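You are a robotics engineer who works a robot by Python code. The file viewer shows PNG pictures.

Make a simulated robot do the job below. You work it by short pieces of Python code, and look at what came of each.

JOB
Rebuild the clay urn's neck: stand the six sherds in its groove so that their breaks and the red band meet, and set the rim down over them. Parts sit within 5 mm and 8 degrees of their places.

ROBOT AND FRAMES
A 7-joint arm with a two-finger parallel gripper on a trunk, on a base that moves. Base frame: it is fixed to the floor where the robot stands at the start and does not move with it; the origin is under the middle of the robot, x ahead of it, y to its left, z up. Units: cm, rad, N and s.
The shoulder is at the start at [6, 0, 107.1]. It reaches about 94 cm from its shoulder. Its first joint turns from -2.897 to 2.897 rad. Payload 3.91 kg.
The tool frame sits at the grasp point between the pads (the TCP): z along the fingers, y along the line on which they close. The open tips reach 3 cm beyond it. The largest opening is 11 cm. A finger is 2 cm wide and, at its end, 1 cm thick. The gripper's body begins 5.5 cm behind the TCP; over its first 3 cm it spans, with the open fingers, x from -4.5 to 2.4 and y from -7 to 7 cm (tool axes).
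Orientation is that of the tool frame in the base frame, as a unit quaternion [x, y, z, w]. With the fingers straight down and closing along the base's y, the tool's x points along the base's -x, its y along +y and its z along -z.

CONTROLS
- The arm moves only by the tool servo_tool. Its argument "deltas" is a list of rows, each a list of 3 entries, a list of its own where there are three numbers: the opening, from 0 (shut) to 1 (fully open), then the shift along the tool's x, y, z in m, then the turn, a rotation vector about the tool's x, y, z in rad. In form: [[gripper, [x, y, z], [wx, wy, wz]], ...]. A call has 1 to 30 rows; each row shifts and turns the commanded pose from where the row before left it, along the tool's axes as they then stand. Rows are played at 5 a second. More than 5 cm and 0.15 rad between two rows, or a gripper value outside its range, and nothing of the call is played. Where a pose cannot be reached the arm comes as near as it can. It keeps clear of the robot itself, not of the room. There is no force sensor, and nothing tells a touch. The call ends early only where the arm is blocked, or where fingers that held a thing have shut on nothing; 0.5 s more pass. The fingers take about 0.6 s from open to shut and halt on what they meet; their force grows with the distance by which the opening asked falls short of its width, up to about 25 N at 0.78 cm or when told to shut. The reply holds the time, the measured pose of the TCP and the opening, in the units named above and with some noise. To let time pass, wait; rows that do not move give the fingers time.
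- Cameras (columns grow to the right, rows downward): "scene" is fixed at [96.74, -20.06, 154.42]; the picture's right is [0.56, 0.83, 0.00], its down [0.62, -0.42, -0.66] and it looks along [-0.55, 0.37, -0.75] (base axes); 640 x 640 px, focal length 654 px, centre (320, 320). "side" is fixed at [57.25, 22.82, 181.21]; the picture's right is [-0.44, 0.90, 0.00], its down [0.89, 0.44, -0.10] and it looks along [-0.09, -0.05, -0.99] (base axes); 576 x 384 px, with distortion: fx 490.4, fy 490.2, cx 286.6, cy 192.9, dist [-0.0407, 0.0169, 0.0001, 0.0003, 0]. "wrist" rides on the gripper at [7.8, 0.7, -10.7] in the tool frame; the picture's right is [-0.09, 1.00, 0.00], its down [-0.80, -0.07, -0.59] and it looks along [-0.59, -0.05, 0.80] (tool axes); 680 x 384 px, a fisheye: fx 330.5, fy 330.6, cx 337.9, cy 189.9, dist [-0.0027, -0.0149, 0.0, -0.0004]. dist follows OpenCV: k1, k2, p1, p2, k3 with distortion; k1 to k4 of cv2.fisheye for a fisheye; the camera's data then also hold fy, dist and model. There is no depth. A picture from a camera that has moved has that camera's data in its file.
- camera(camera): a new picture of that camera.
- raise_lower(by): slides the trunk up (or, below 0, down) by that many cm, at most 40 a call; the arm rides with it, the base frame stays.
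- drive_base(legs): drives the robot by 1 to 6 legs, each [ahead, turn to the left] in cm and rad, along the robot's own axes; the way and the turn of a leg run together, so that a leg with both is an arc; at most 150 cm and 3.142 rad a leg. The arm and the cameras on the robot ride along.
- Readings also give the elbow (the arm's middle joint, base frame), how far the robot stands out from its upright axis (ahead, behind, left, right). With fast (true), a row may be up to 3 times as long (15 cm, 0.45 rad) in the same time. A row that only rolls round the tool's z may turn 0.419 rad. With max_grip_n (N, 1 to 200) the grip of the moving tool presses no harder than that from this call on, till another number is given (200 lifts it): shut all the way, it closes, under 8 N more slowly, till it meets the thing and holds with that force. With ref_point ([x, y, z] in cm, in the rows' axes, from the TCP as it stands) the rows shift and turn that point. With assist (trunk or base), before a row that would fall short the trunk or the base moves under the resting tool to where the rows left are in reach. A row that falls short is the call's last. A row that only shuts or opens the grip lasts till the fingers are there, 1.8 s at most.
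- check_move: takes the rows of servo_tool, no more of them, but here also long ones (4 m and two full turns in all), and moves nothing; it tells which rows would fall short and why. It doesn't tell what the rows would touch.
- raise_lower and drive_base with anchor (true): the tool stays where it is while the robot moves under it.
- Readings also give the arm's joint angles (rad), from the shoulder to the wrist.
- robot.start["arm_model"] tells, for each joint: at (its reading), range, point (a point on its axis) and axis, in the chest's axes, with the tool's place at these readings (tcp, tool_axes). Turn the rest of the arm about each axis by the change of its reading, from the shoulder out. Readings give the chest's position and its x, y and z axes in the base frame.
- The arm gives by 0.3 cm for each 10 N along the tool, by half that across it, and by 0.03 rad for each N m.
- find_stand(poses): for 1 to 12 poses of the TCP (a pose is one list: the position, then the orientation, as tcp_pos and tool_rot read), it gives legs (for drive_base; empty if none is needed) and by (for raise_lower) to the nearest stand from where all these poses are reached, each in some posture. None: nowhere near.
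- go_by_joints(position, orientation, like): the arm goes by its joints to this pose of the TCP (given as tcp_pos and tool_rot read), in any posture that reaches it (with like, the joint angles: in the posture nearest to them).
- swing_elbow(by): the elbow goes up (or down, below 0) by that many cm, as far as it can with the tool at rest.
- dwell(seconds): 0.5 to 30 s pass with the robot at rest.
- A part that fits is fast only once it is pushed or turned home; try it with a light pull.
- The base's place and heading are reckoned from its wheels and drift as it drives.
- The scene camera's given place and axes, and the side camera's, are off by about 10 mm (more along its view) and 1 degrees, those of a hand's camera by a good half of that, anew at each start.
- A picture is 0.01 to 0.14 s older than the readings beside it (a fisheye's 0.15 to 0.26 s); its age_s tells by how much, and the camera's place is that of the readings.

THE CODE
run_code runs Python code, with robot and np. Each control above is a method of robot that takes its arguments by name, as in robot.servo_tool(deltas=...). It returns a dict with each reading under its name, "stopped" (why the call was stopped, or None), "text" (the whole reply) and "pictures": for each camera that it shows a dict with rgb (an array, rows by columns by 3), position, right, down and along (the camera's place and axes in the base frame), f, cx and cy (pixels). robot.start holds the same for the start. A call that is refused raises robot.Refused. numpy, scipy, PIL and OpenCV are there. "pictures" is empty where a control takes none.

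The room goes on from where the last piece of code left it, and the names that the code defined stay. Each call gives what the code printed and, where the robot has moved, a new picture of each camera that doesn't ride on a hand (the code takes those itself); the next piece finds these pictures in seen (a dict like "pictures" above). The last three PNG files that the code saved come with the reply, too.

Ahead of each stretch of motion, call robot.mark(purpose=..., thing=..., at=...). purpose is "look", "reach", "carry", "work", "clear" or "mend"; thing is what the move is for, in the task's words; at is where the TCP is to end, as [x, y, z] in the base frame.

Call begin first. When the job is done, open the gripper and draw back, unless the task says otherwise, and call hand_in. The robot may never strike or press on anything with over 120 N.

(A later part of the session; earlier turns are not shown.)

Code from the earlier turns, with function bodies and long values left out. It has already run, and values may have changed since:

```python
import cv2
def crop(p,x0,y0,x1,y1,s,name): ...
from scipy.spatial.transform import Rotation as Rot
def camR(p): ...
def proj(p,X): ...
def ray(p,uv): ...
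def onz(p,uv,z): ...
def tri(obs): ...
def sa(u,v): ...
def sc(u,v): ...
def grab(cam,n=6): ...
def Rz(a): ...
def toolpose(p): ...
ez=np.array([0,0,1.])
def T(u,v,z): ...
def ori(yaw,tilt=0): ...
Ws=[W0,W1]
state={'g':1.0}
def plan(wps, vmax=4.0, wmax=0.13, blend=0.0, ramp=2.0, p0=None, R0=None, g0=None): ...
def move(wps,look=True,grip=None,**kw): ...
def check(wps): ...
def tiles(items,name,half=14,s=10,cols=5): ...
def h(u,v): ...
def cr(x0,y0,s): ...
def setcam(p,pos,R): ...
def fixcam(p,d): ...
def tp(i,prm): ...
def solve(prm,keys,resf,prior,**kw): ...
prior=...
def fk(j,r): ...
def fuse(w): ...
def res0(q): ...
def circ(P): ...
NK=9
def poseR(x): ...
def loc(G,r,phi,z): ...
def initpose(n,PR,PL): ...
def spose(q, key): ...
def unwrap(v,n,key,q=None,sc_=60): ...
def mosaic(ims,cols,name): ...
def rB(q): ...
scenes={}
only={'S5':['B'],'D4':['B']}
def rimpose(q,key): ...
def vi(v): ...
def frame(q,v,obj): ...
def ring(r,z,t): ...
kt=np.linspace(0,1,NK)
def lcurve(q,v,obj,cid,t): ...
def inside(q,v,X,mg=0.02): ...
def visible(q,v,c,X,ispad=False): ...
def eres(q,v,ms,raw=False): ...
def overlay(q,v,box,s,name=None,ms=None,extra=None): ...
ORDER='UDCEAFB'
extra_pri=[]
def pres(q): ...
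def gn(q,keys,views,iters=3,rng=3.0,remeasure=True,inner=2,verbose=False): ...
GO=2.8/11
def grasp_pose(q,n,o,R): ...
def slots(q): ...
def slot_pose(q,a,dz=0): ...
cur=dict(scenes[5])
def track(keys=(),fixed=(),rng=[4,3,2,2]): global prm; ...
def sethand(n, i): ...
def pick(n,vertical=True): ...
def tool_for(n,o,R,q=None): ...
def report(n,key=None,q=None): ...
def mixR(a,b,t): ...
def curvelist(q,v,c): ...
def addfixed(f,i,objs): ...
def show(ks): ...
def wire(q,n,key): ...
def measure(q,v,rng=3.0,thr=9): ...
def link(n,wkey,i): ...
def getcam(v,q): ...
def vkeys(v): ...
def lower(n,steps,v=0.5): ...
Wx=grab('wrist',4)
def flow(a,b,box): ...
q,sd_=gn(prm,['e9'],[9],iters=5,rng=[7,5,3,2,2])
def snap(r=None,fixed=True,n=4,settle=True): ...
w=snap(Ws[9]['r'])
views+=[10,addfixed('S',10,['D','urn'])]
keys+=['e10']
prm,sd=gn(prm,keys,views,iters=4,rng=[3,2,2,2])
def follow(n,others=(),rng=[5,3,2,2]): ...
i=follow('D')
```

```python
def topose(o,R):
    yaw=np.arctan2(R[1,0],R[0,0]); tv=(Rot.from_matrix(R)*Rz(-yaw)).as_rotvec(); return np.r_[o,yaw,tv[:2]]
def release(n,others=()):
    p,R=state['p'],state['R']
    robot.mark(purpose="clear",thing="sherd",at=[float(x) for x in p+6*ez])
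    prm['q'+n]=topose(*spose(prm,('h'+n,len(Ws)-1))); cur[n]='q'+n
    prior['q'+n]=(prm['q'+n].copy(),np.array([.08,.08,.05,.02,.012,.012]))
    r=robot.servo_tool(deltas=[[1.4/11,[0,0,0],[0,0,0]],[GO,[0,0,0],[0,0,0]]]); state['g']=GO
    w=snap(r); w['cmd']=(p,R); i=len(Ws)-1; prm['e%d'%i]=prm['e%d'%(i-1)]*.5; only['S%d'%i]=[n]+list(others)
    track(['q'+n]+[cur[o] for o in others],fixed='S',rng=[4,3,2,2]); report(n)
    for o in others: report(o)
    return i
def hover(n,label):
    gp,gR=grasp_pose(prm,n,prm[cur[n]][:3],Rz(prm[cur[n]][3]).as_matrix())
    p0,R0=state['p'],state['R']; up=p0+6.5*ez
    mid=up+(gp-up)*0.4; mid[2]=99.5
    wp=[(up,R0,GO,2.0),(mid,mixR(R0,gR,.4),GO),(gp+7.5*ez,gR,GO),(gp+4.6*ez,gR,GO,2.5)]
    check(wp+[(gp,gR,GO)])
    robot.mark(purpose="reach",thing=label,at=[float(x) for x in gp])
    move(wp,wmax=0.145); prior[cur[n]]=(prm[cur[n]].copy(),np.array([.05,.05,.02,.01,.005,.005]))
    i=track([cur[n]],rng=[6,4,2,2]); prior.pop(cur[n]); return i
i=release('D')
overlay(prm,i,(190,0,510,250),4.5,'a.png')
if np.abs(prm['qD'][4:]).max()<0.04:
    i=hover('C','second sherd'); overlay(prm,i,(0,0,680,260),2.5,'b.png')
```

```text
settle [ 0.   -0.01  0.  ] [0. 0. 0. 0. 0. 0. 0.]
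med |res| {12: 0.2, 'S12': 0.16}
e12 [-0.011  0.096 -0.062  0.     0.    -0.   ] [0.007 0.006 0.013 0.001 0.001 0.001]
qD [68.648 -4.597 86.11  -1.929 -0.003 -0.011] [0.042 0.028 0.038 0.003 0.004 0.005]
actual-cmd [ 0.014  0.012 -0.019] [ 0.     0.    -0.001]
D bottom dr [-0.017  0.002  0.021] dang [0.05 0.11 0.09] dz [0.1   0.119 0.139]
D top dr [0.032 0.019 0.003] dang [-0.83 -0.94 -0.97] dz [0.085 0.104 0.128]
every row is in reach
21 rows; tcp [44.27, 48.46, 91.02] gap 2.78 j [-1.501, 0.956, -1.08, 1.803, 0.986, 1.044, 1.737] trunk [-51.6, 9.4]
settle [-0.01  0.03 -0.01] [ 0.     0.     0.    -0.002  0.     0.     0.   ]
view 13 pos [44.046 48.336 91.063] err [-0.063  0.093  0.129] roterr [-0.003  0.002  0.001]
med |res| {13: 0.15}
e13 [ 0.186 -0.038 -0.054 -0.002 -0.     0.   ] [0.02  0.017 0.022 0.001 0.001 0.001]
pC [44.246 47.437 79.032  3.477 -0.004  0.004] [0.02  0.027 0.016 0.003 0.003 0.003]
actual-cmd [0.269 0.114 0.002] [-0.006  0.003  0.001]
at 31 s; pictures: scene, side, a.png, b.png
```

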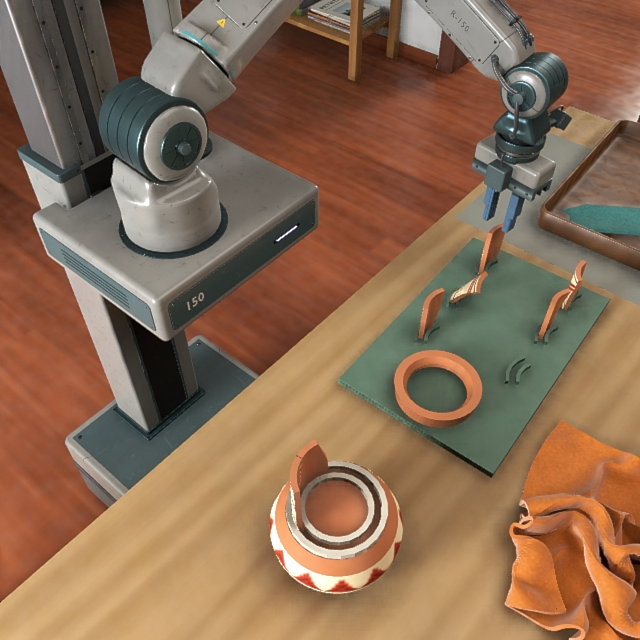

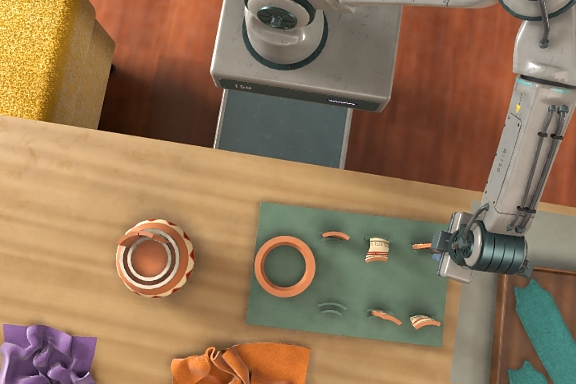

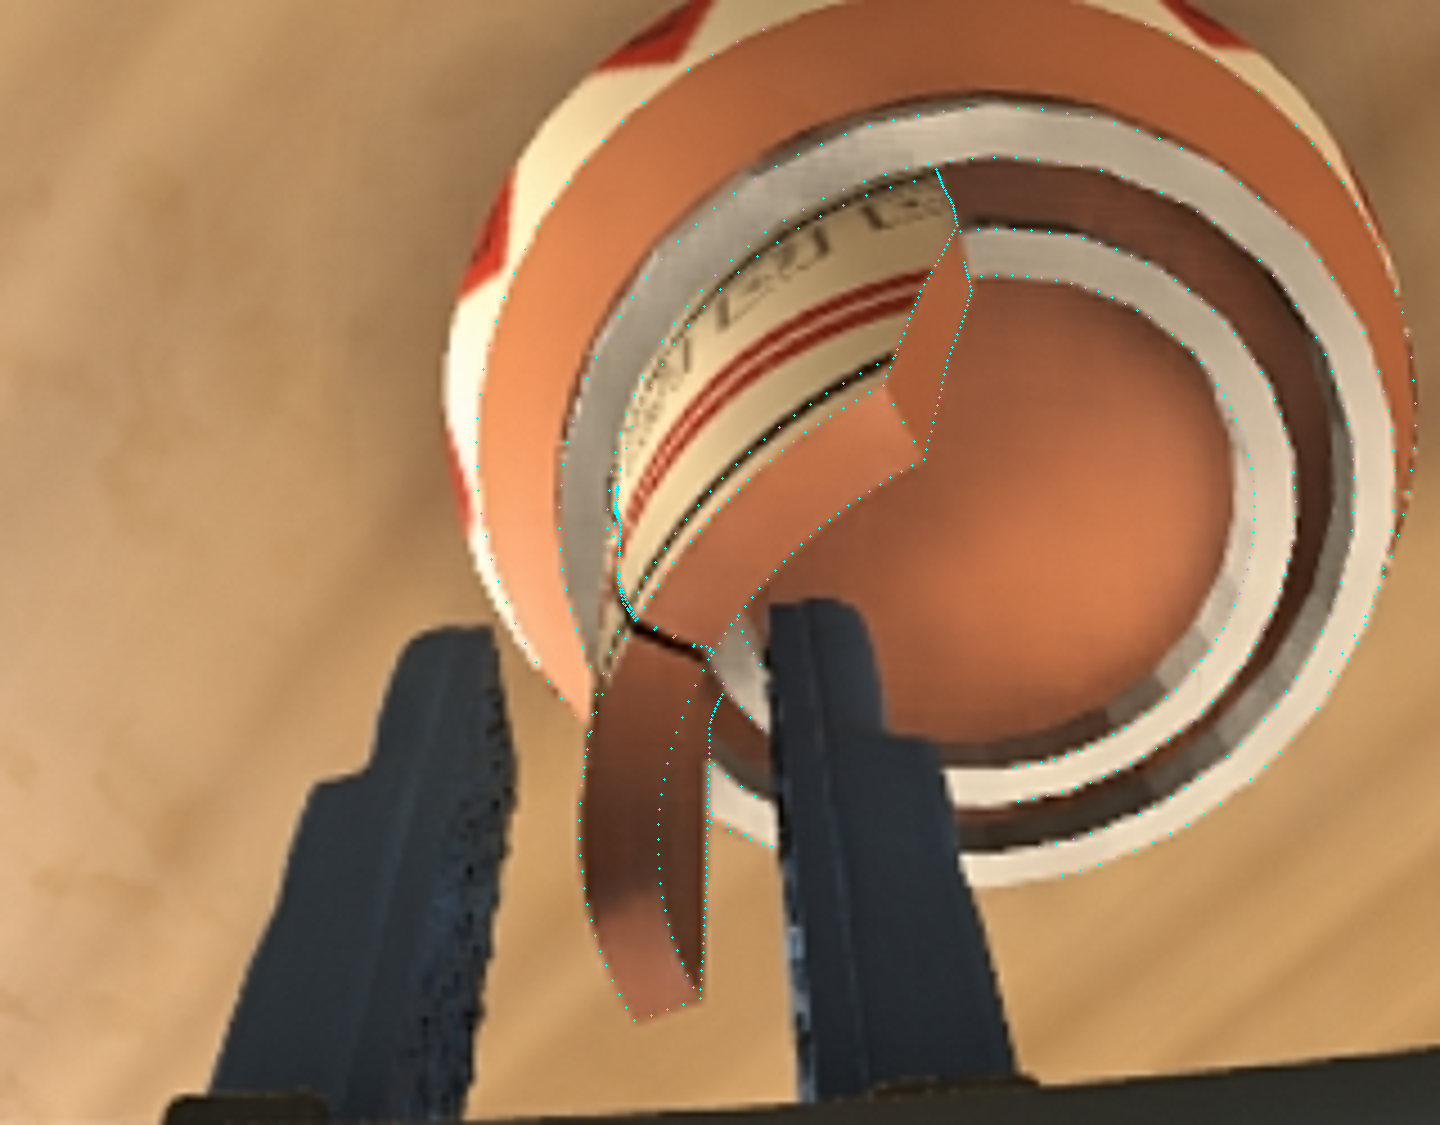

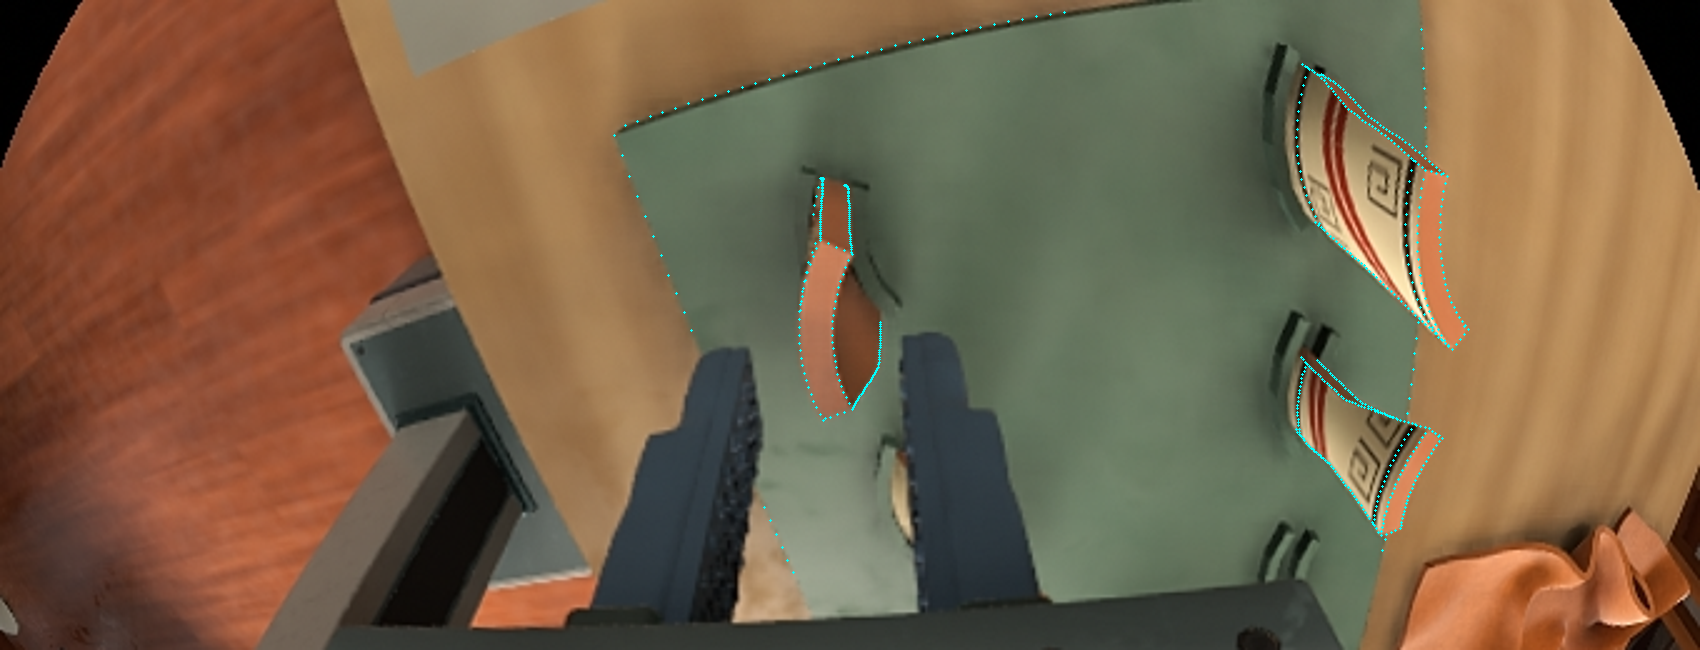

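```python
import inspect
_meas=measure
def inurn(q,v,n):
    if n not in scenes[v]: return False
    o,R=frame(q,v,n); return np.linalg.norm(o[:2]-q['urn'][:2])<6 and o[2]-q['urn'][2]<-0.3
def measure(q,v,rng=3.0,thr=9):
    out=[]; 
    for m in _meas(q,v,rng,thr):
        obj,cid=m[:2]
        if len(obj)==1 and cid[0] in ('end','edge') and inurn(q,v,obj):
            nb=ORDER[(ORDER.index(obj)+(1 if cid[2]==0 else -1))%7]
            if inurn(q,v,nb): continue
        out.append(m)
    return out
def seated(n):
    prior.pop('q'+n,None)
    extra_pri.append(lambda q:np.r_[(q['q'+n][2]-q['urn'][2]+q['urnS'][6])/.015,q['q'+n][4:]/.004])
seated('D')
prm['qD']=topose(*spose(prm,('hD',11)))
views+=[12,13,addfixed('S',13,['D','U','urn']),addfixed('D',13,['D','U','urn'])]; keys+=['e12','e13','qD']
prm,sd=gn(prm,keys,views,iters=3,rng=[3,2,2])
show(['K','W','pad','urn','urnS','mat','G','e7','e10','e12','e13','qD','pC','sD','sC']); report('D'); print(np.degrees(slots(prm)[1]))
overlay(prm,12,(190,0,510,250),4.5,'a.png'); overlay(prm,'S13',(270,430,400,570),8,'b.png');
```

```text
med |res| {0: 0.14, 1: 0.16, 2: 0.13, 3: 0.15, 4: 0.13, 5: 0.13, 'S': 0.11, 'D': 0.12, 'S5': 0.12, 'D4': 0.12, 6: 0.12, 7: 0.13, 8: 0.17, 'S7': 0.12, 10: 0.16, 'S10': 0.09, 12: 0.16, 13: 0.13, 'S13': 0.12, 'D13': 0.11}
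K [0.    0.51  0.124 0.   ] [0.001 0.428 0.324 0.001]
W [ 0.245  0.509 -0.345  0.008  0.003 -0.001] [0.015 0.017 0.052 0.001 0.001 0.001]
pad [0.988 2.976] [0.005 0.048]
urn [70.221 -0.311 86.789] [0.04  0.041 0.06 ]
urnS [ 3.571  4.156  5.048  5.658  7.004 -2.2    0.815] [0.006 0.007 0.008 0.009 0.01  0.012 0.022]
mat [55.979 36.223 79.01   0.333 12.445 19.977  1.225] [0.036 0.035 0.063 0.001 0.018 0.026 0.039]
G [4.959 4.261 7.594 7.064 1.209] [0.008 0.007 0.02  0.021 0.019]
e7 [ 0.041  0.048  0.023  0.    -0.    -0.001] [0.037 0.039 0.035 0.001 0.001 0.001]
e10 [-0.036 -0.003 -0.062  0.     0.     0.001] [0.039 0.04  0.033 0.001 0.001 0.001]
e12 [-0.01   0.063 -0.046 -0.001  0.001  0.   ] [0.039 0.04  0.033 0.001 0.001 0.001]
e13 [ 0.1   -0.009 -0.028 -0.001 -0.    -0.   ] [0.045 0.049 0.036 0.002 0.001 0.001]
qD [68.714 -4.71  85.977 -1.908 -0.     0.   ] [0.059 0.052 0.064 0.008 0.003 0.004]
pC [44.165 47.453 79.02   3.476 -0.003  0.003] [0.048 0.056 0.065 0.009 0.004 0.002]
sD [ 21.4  17.8  14.4  13.9  13.4  12.6  12.2  11.4  10.3 -21.4 -22.8 -24.2 -28.3 -31.9 -33.  -34.2 -37.3 -41.1] 
sC [ 29.6  29.2  28.8  27.8  26.6  22.8  18.6  14.2   9.7 -29.6 -32.9 -36.1 -37.  -37.7 -38.3 -38.7 -39.5 -40.6] 
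D bottom dr [0.033 0.048 0.057] dang [1.13 0.98 0.77] dz [0.003 0.003 0.002]
D top dr [0.015 0.036 0.052] dang [1.2 1.1 0.9] dz [0.003 0.003 0.003]
0.6814566307580816
at 31 s; pictures: a.png, b.png
```

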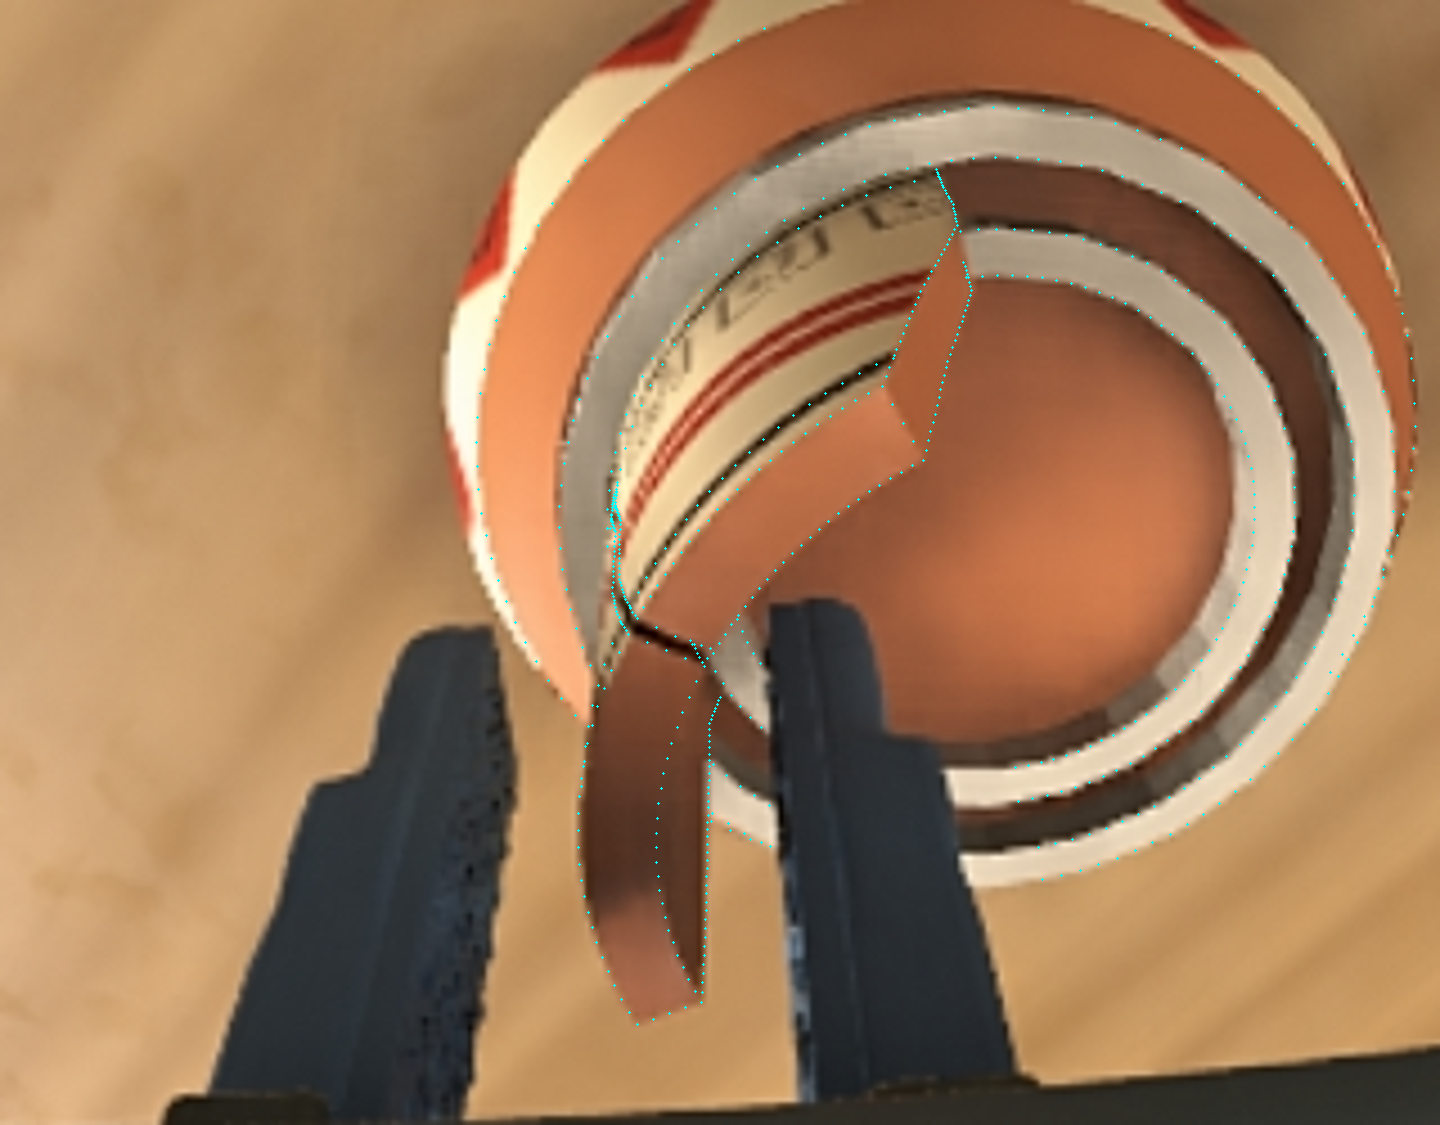

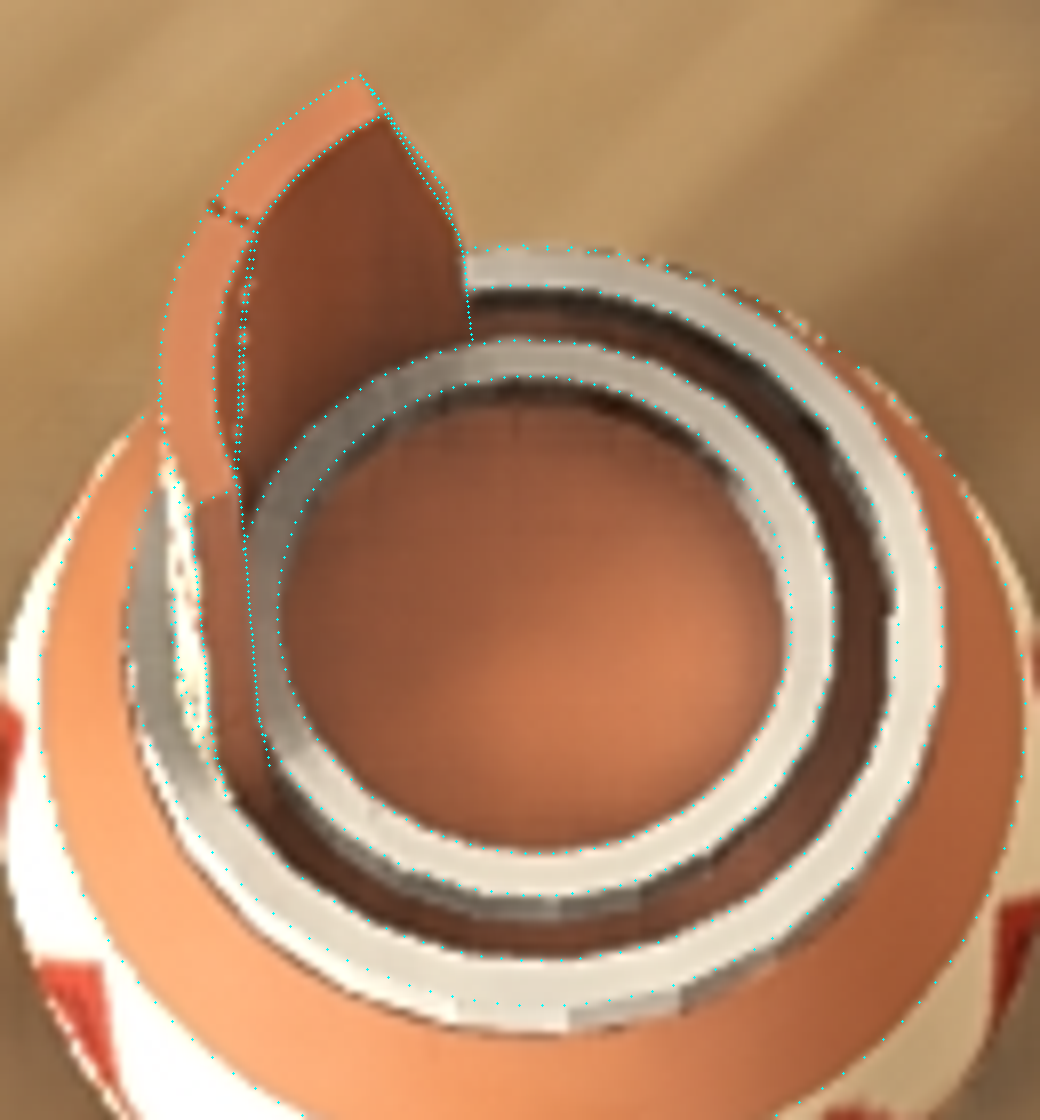

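```python
def pick(n,vertical=True):
    o,R=spose(prm,cur[n]); wkey=cur[n]
    if vertical: R=Rz(prm[cur[n]][3]).as_matrix()
    gp,gR=grasp_pose(prm,n,o,R)
    rows,out=plan([(gp,gR,GO)],vmax=2.0)
    rows+=[[GO,[0,0,0],[0,0,0]],[0.0,[0,0,0],[0,0,0]]]
    r=robot.servo_tool(deltas=rows,max_grip_n=12)
    print(r['stopped'],r['tcp_pos'],r['finger_gap'],r['joint angles'])
    state.update(p=gp,R=gR,g=0.0); w=snap(r,settle=False); w['cmd']=(gp,gR); i=len(Ws)-1
    sethand(n,i); track(['h'+n],rng=[5,3,2,2]); link(n,wkey,i); return i
def carry(n,label,da,dz=1.5):
    sl,_=slots(prm)
    fp,fR=tool_for(n,*slot_pose(prm,sl[n]))
    hp,hR=tool_for(n,*slot_pose(prm,sl[n]+np.radians(da),dz))
    top,tR=tool_for(n,*slot_pose(prm,sl[n]+np.radians(da*1.5),10.3))
    p0,R0=state['p'],state['R']
    mid=p0+(hp-p0)*0.6; mid[2]=103.2
    wp=[(p0+9.5*ez,R0,0,2.5),(mid,mixR(R0,hR,.65),0),(top,tR,0),(hp,hR,0,2.0)]
    check(wp)
    robot.mark(purpose="carry",thing=label,at=[float(x) for x in fp])
    move(wp,wmax=0.145); return follow(n,rng=[7,5,3,2,2])
def look2(i,box=(190,0,510,250)):
    overlay(prm,i,box,4.5,'a.png'); overlay(prm,'S%d'%i,(265,425,405,575),7,'b.png')
state['p'],state['R']=tp(13,prm)
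i=pick('C'); overlay(prm,i,(250,50,430,250),4,'c.png')
if 0.7<Ws[i]['g']<0.95:
    i=carry('C','second sherd',3.5); look2(i)
```

```text
None [43.97, 48.21, 86.35] 0.83 [-1.478, 1.014, -1.014, 1.833, 1.08, 0.96, 1.667]
hand init [ 0.782  0.048 -7.302 -1.4   -0.006 -0.012]
med |res| {14: 0.14}
e14 [ 0.082  0.048  0.051 -0.002 -0.    -0.001] [0.016 0.013 0.019 0.001 0.001 0.001]
hC [ 0.77   0.051 -7.303 -1.423  0.013 -0.005] [0.031 0.021 0.044 0.006 0.002 0.004]
actual-cmd [-0.063 -0.039  0.088] [ 0.008 -0.002  0.003]
every row is in reach
26 rows; tcp [71.97, -4.57, 94.84] gap 0.84 j [-0.065, 0.723, -0.728, 1.714, 0.56, 0.923, -1.045] trunk [-51.6, 9.4]
settle [0.01 0.   0.03] [ 0.    -0.002  0.     0.     0.     0.     0.   ]
view 15 pos [71.96  -4.504 94.986] err [-0.236 -0.141  0.206] roterr [-0.005  0.003 -0.007]
med |res| {15: 0.18, 'S15': 0.06}
e15 [-0.096 -0.073 -0.035  0.003  0.001  0.   ] [0.006 0.005 0.014 0.    0.001 0.   ]
hC [ 0.755  0.04  -7.309 -1.428  0.011 -0.003] [0.016 0.014 0.019 0.003 0.002 0.002]
actual-cmd [-0.36  -0.283  0.061] [-0.001  0.002 -0.007]
C bottom dr [ 0.268  0.066 -0.156] dang [-1.43 -2.54 -2.31] dz [1.563 1.553 1.541]
C top dr [ 0.294  0.153 -0.016] dang [-0.53 -1.73 -2.15] dz [1.566 1.559 1.549]
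at 40 s; pictures: scene, side, c.png, a.png, b.png
```

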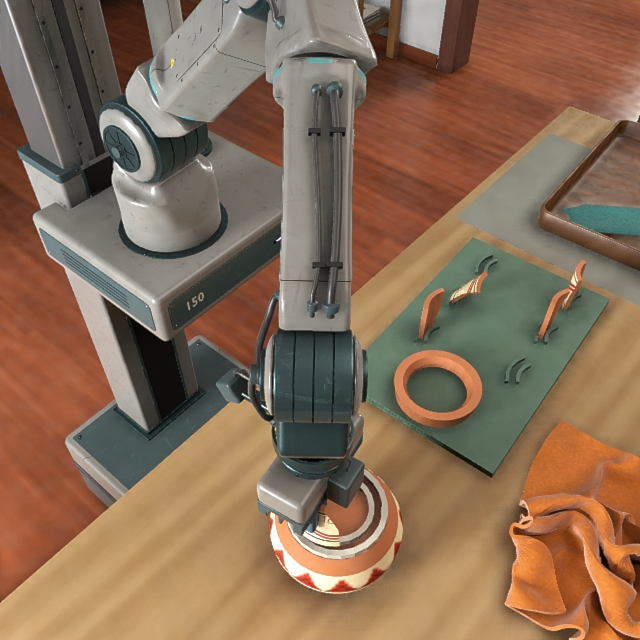

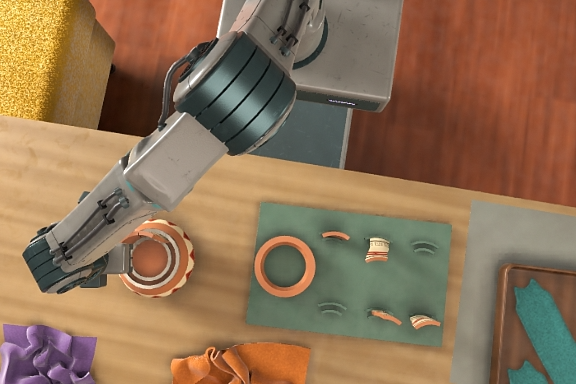

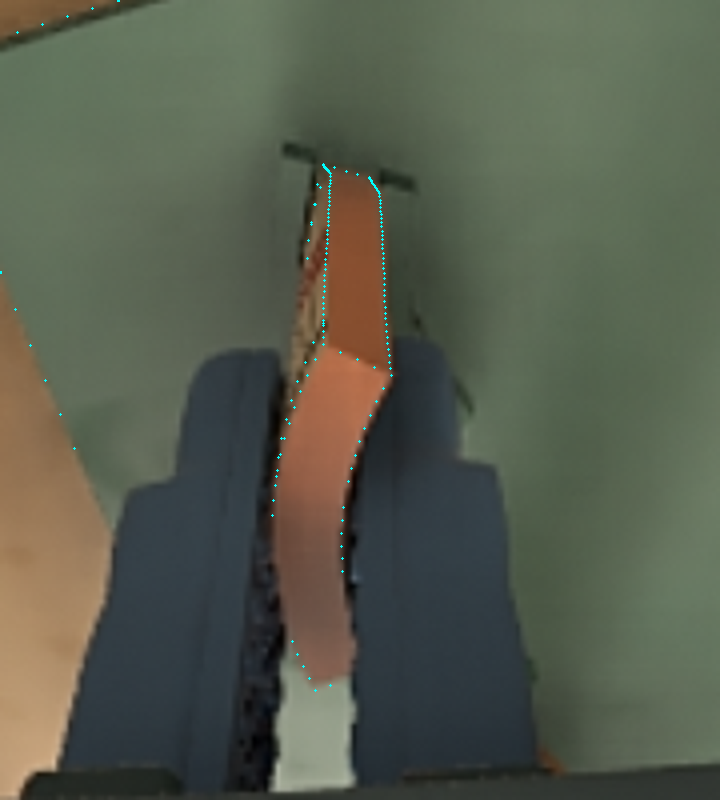

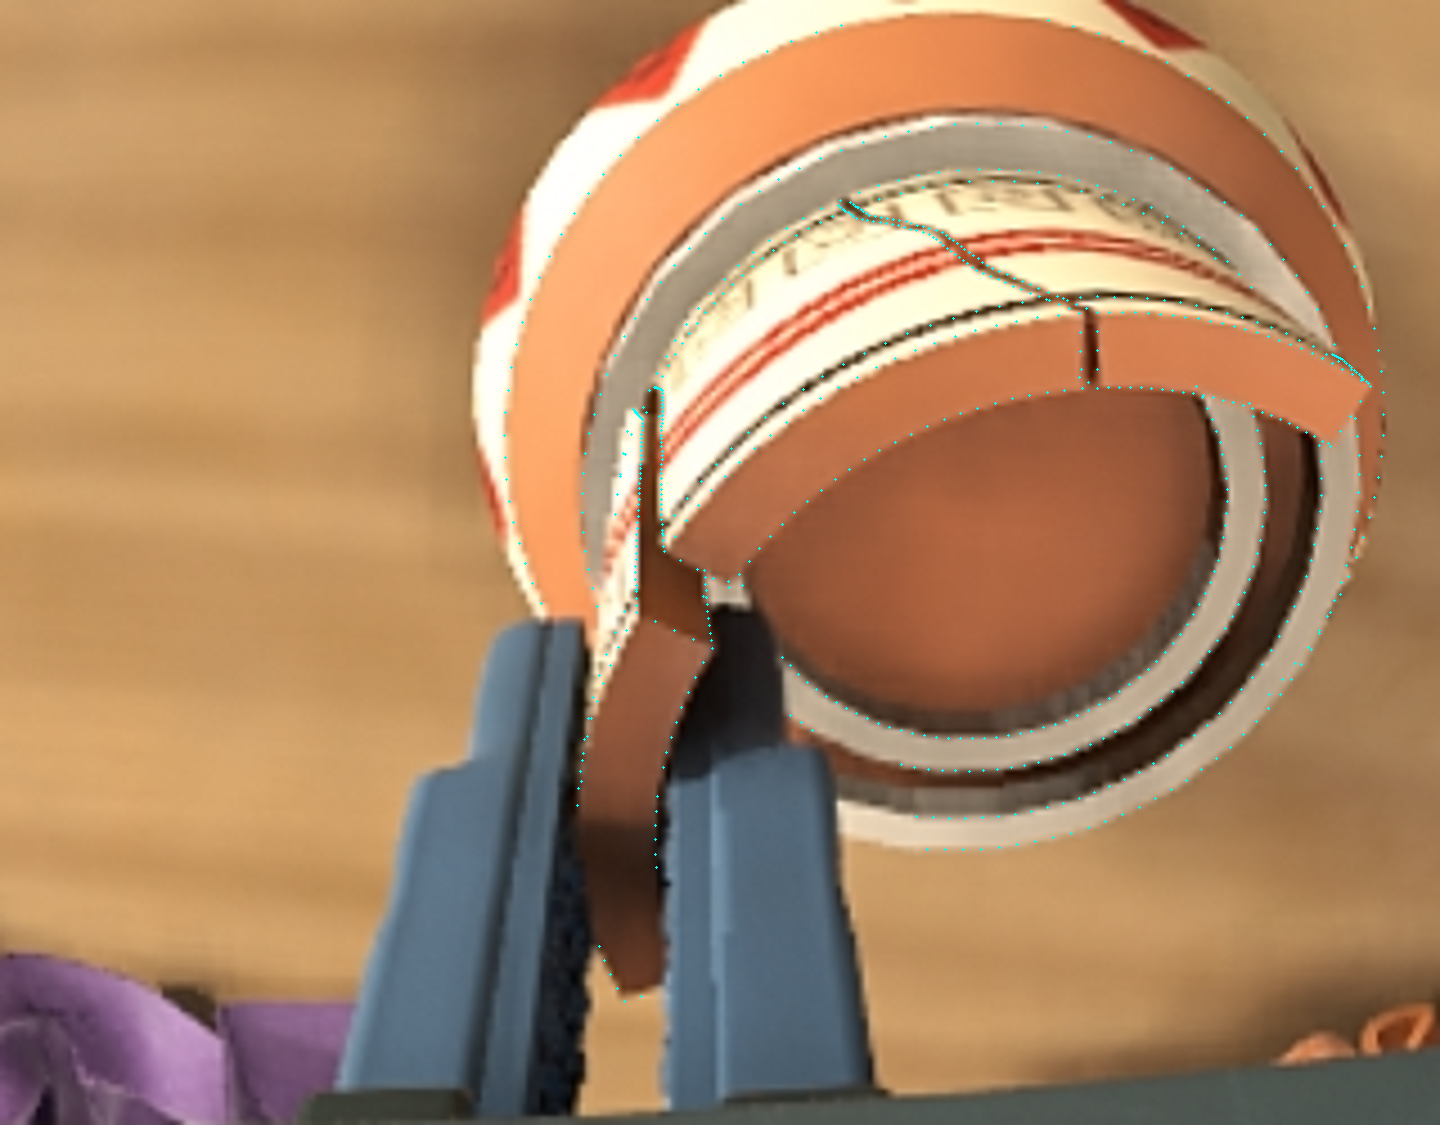

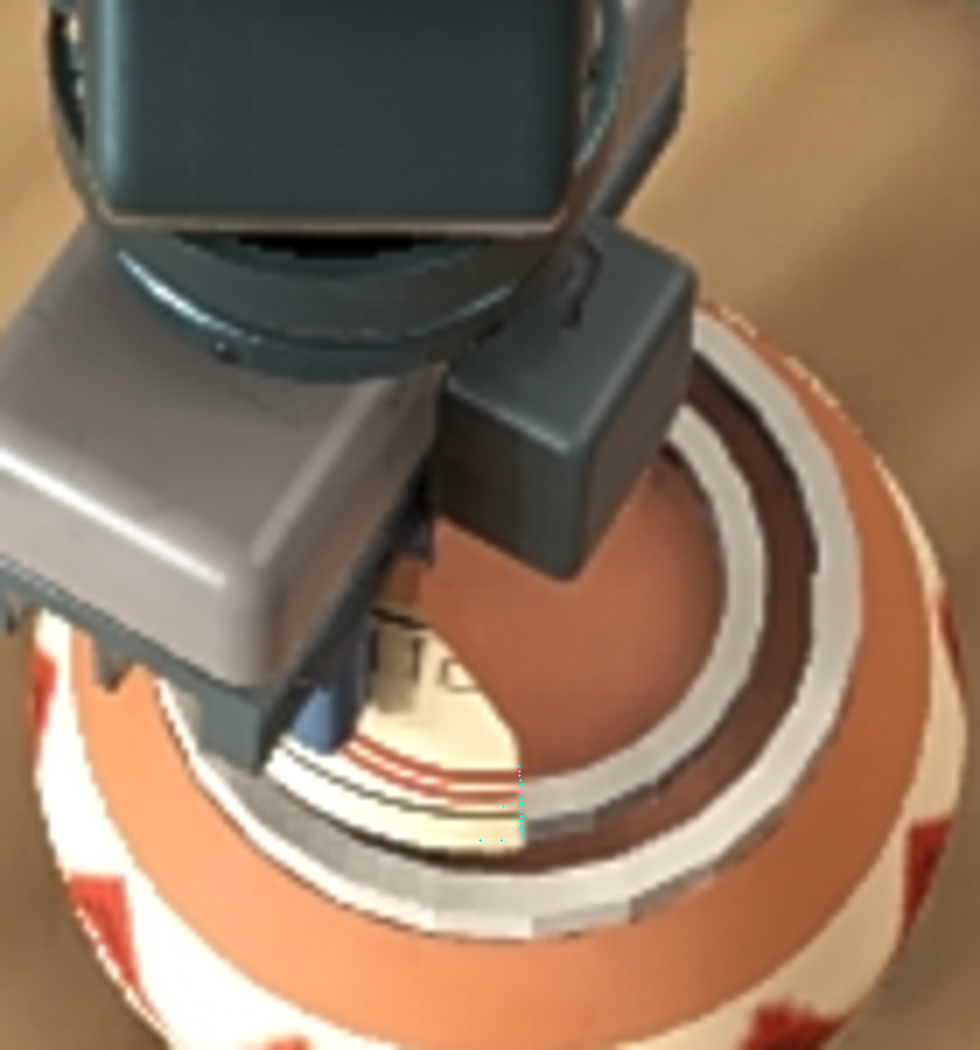

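```python
def inside(q,v,X,mg=0.02):
    ins=np.zeros(len(X),bool); G=q['G']; Rm=(G[0]+G[1])/2
    for n,key in scenes[v].items():
        o,R=frame(q,v,n); near=np.where(np.abs(X-o).max(1)<9)[0]; l=(X[near]-o)@R
        if n=='rim':
            s=q['rimS']; r=np.hypot(l[:,0],l[:,1]); ins[near]|=(r<np.interp(-l[:,2],[0,s[3]],[s[0],s[2]])-mg)&(r>np.interp(-l[:,2],[0,s[5]],[s[1],s[4]])+mg)&(l[:,2]<-mg)&(l[:,2]>-s[3]); continue
        r=np.hypot(l[:,0]+Rm,l[:,1]); ph=np.arctan2(l[:,1],l[:,0]+Rm); s=q['s'+n]; t=l[:,2]/G[2]
        ins[near]|=(r<G[0]-mg)&(r>G[1]+mg)&(l[:,2]>mg)&(l[:,2]<G[2]-mg)&(ph<np.interp(t,kt,s[:NK])-mg/4)&(ph>np.interp(t,kt,s[NK:])+mg/4)
        if isinstance(key,str) and key[0]=='p': ins[near]|=(r<G[0]+.7)&(r>G[1]-.7)&(l[:,2]<0.75)&(np.abs(ph)<.65)
    l=X-q['urn']; r=np.hypot(l[:,0],l[:,1]); s=q['urnS']
    ins|=(l[:,2]<-mg)&(r<np.interp(-l[:,2],[0,.7,-s[5],4.5,9],[s[3],s[3],s[4],7.6,6])-0.05)
    pp,RR=tp(vi(v),q); l=(X-pp)@RR.as_matrix(); g=Ws[vi(v)]['g']/2; ay=np.abs(l[:,1])
    m2=0.25 if isinstance(v,str) else 0.08
    fing=(np.abs(l[:,0])<1+m2)&(ay>g-m2*.5)&(ay<g+np.where(l[:,2]>0.3,1.0,1.7)+m2)&(l[:,2]<3+m2)&(l[:,2]>-6)
    if isinstance(v,str):
        ins|=(np.abs(l[:,0])<2.6)&(ay<max(6.4,g+2))&(l[:,2]<-5.4)&(l[:,2]>-11)
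        ins|=(l[:,0]>-4.8)&(l[:,0]<0)&(ay<1.9)&(l[:,2]<-6)&(l[:,2]>-11.5)
        ins|=(l[:,0]>0)&(l[:,0]<11)&(ay<3.5)&(l[:,2]<-9)&(l[:,2]>-15)
        ins|=(np.hypot(l[:,0],l[:,1])<np.where(l[:,2]>-15,4.2,6.5))&(l[:,2]<-10)&(l[:,2]>-27)
        w=Ws[vi(v)]
        if 'r' in w:
            pts=fk(w['r']['joint angles'],w['r'])[2]; a,b=pts[3]+np.array([0,0,3]),pts[5]; t=np.clip((X-a)@(b-a)/((b-a)@(b-a)),0,1)
            ins|=np.linalg.norm(X-a-t[:,None]*(b-a),axis=1)<7
    return ins,fing
views+=[14,15,addfixed('S',14,['C']),addfixed('S',15,['C','urn'])]; keys+=['e14','e15','gC','hC']
prm,sd=gn(prm,keys,views,iters=3,rng=[3,2,2],remeasure=views[-4:])
show(['urn','G','e14','e15','gC','hC','sC']); report('D'); report('C'); print(np.degrees(slots(prm)[1]))
look2(15)
```

```text
med |res| {0: 0.14, 1: 0.16, 2: 0.13, 3: 0.15, 4: 0.13, 5: 0.12, 'S': 0.1, 'D': 0.12, 'S5': 0.11, 'D4': 0.12, 6: 0.12, 7: 0.14, 8: 0.17, 'S7': 0.12, 10: 0.16, 'S10': 0.1, 12: 0.16, 13: 0.14, 'S13': 0.12, 'D13': 0.11, 14: 0.13, 15: 0.14, 'S14': 0.09, 'S15': 0.1}
urn [70.242 -0.298 86.791] [0.035 0.034 0.057]
G [4.96  4.262 7.601 7.069 1.215] [0.007 0.007 0.018 0.019 0.018]
e14 [ 0.059  0.025  0.042 -0.002 -0.    -0.001] [0.039 0.041 0.032 0.001 0.001 0.001]
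e15 [-0.07  -0.05  -0.026  0.002  0.001  0.   ] [0.034 0.039 0.03  0.001 0.001 0.001]
gC [ 0.831  0.019 -7.399 -1.427  0.012 -0.005] [0.028 0.017 0.059 0.006 0.002 0.004]
hC [ 0.809 -0.022 -7.399 -1.433  0.007 -0.002] [0.023 0.017 0.059 0.006 0.002 0.004]
sC [ 29.8  29.1  28.5  27.6  26.4  22.6  18.4  14.    9.5 -29.8 -33.5 -36.9 -37.3 -37.7 -38.5 -38.9 -39.9 -40.8] 
D bottom dr [0.023 0.044 0.06 ] dang [1.09 0.97 0.77] dz [0.011 0.011 0.01 ]
D top dr [-0.005  0.022  0.047] dang [1.09 1.09 0.94] dz [0.011 0.011 0.01 ]
C bottom dr [ 0.289  0.129 -0.065] dang [-0.89 -2.22 -2.47] dz [1.488 1.474 1.453]
C top dr [0.255 0.153 0.023] dang [-0.11 -1.18 -1.66] dz [1.489 1.482 1.468]
0.6715088050037511
at 40 s; pictures: a.png, b.png
```

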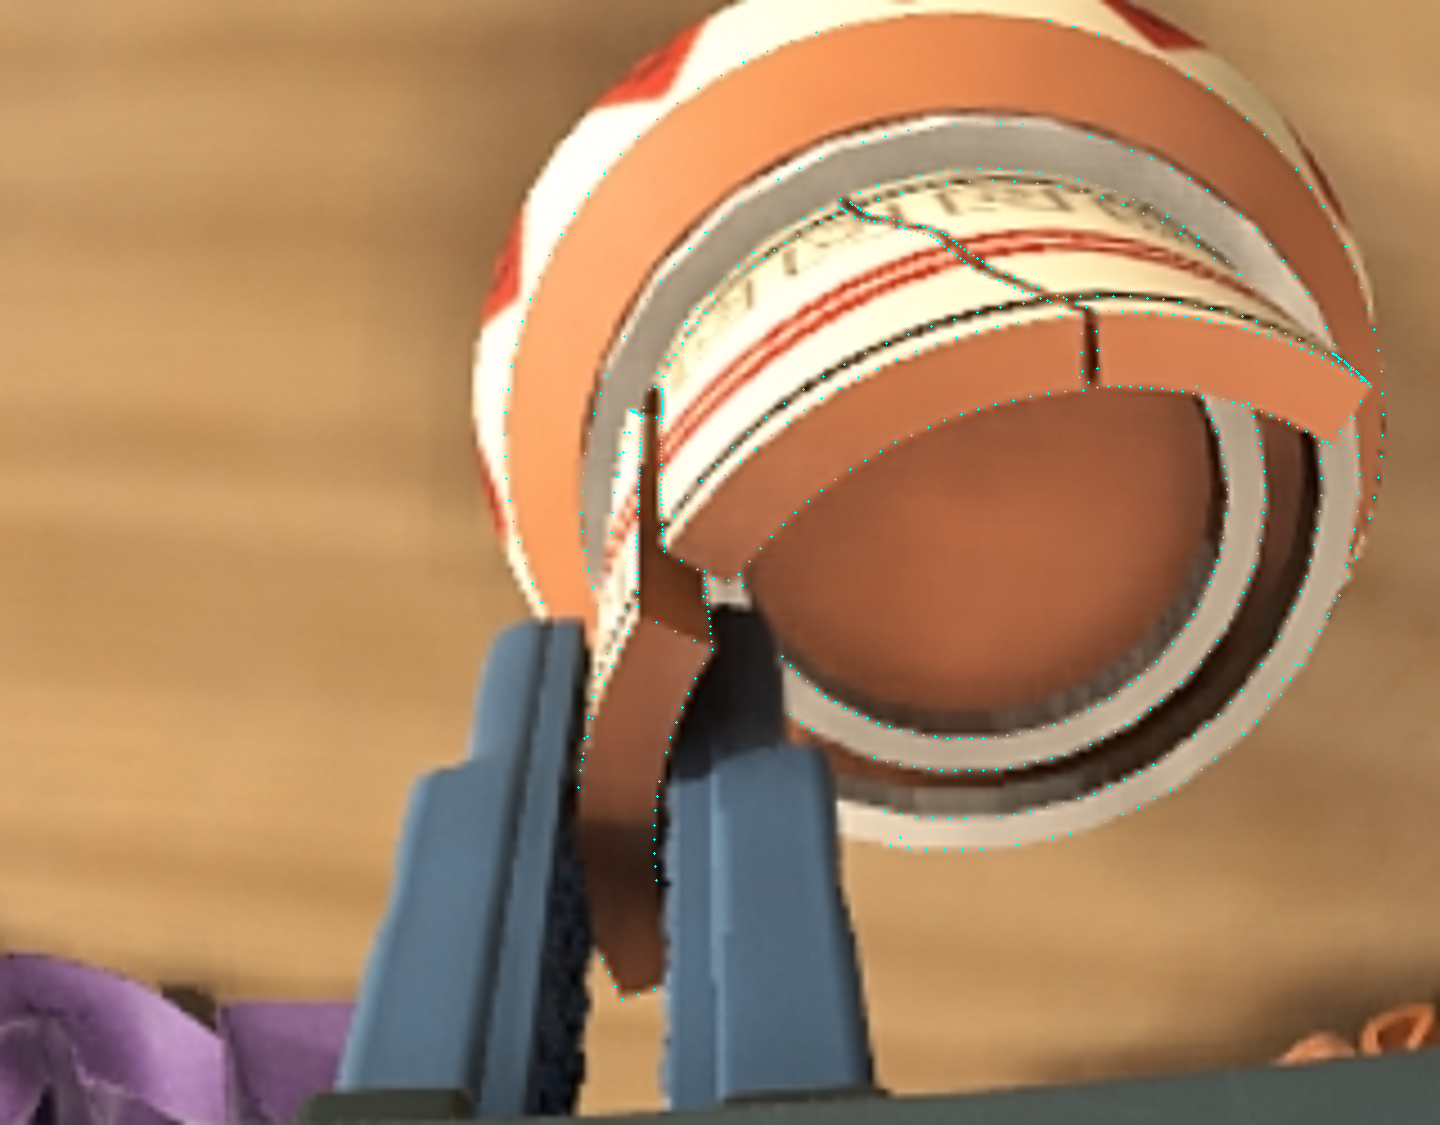

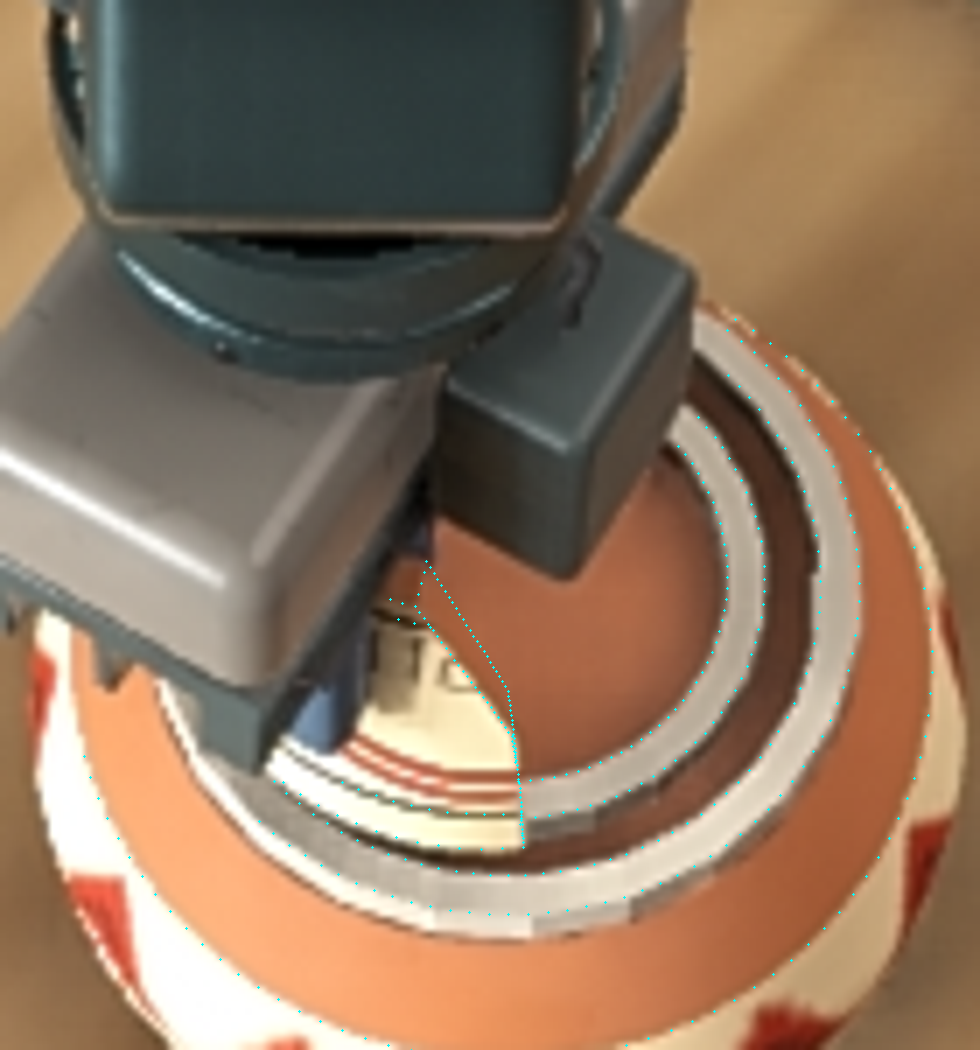

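```python
def footerr(n):
    o,R=spose(prm,('h'+n,len(Ws)-1)); G=prm['G']; s=prm['s'+n]
    X=loc(G,(G[0]+G[1])/2,np.linspace(s[NK],s[0],5),0)@R.T+o-prm['urn']
    return np.abs(np.hypot(X[:,0],X[:,1])-(prm['urnS'][1]+prm['urnS'][2])/2).max()
state['p'],state['R']=tp(15,prm)
lower('C',[(1.2,1.0)],v=0.35)
i=follow('C')
if footerr('C')<0.13:
    lower('C',[(0.8,0.85),(0.3,0.03)],v=0.25); i=follow('C',['D'])
look2(i)
```

```text
4 rows; tcp [72.21, -4.16, 94.46] gap 0.84 j [-0.075, 0.737, -0.74, 1.71, 0.592, 0.925, -1.054] trunk [-51.6, 9.4]
settle [-0.02 -0.05 -0.01] [0. 0. 0. 0. 0. 0. 0.]
view 16 pos [72.101 -4.213 94.537] err [0.091 0.214 0.165] roterr [-0.004 -0.001  0.008]
med |res| {16: 0.13, 'S16': 0.12}
e16 [-0.043 -0.111 -0.017  0.001  0.001  0.   ] [0.005 0.005 0.013 0.    0.001 0.   ]
hC [ 0.798 -0.031 -7.393 -1.434  0.006 -0.001] [0.014 0.011 0.017 0.003 0.002 0.002]
actual-cmd [0.091 0.082 0.055] [-0.002 -0.001  0.009]
C bottom dr [-0.034  0.     0.036] dang [2.36 2.52 2.45] dz [1.063 1.061 1.056]
C top dr [-0.069 -0.044 -0.008] dang [2.17 2.54 2.72] dz [1.062 1.062 1.06 ]
6 rows; tcp [72.14, -4.31, 93.44] gap 0.84 j [-0.058, 0.752, -0.728, 1.714, 0.609, 0.916, -1.049] trunk [-51.6, 9.4]
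settle [-0.04 -0.01  0.  ] [ 0.     0.     0.     0.     0.     0.    -0.002]
view 17 pos [71.938 -4.505 93.399] err [-0.011 -0.055  0.004] roterr [ 0.005  0.006 -0.001]
med |res| {17: 0.13, 'S17': 0.12}
e17 [-0.031 -0.082 -0.009  0.     0.001  0.001] [0.006 0.007 0.013 0.    0.001 0.   ]
hC [ 0.8   -0.025 -7.395 -1.434  0.006 -0.   ] [0.019 0.018 0.017 0.004 0.003 0.003]
qD [68.827 -4.713 85.972 -1.894 -0.     0.   ] [0.927 0.311 0.015 0.212 0.004 0.004]
actual-cmd [ 0.034 -0.098 -0.013] [0.005 0.005 0.   ]
C bottom dr [0.054 0.043 0.023] dang [ 0.18 -0.08 -0.25] dz [0.022 0.014 0.015]
C top dr [0.091 0.104 0.098] dang [ 0.88  0.39 -0.11] dz [0.027 0.017 0.013]
D bottom dr [0.009 0.033 0.054] dang [2.17 2.11 1.95] dz [ 0.  0. -0.]
D top dr [-0.015  0.014  0.042] dang [2.12 2.17 2.06] dz [0. 0. 0.]
at 43 s; pictures: scene, side, a.png, b.png
```

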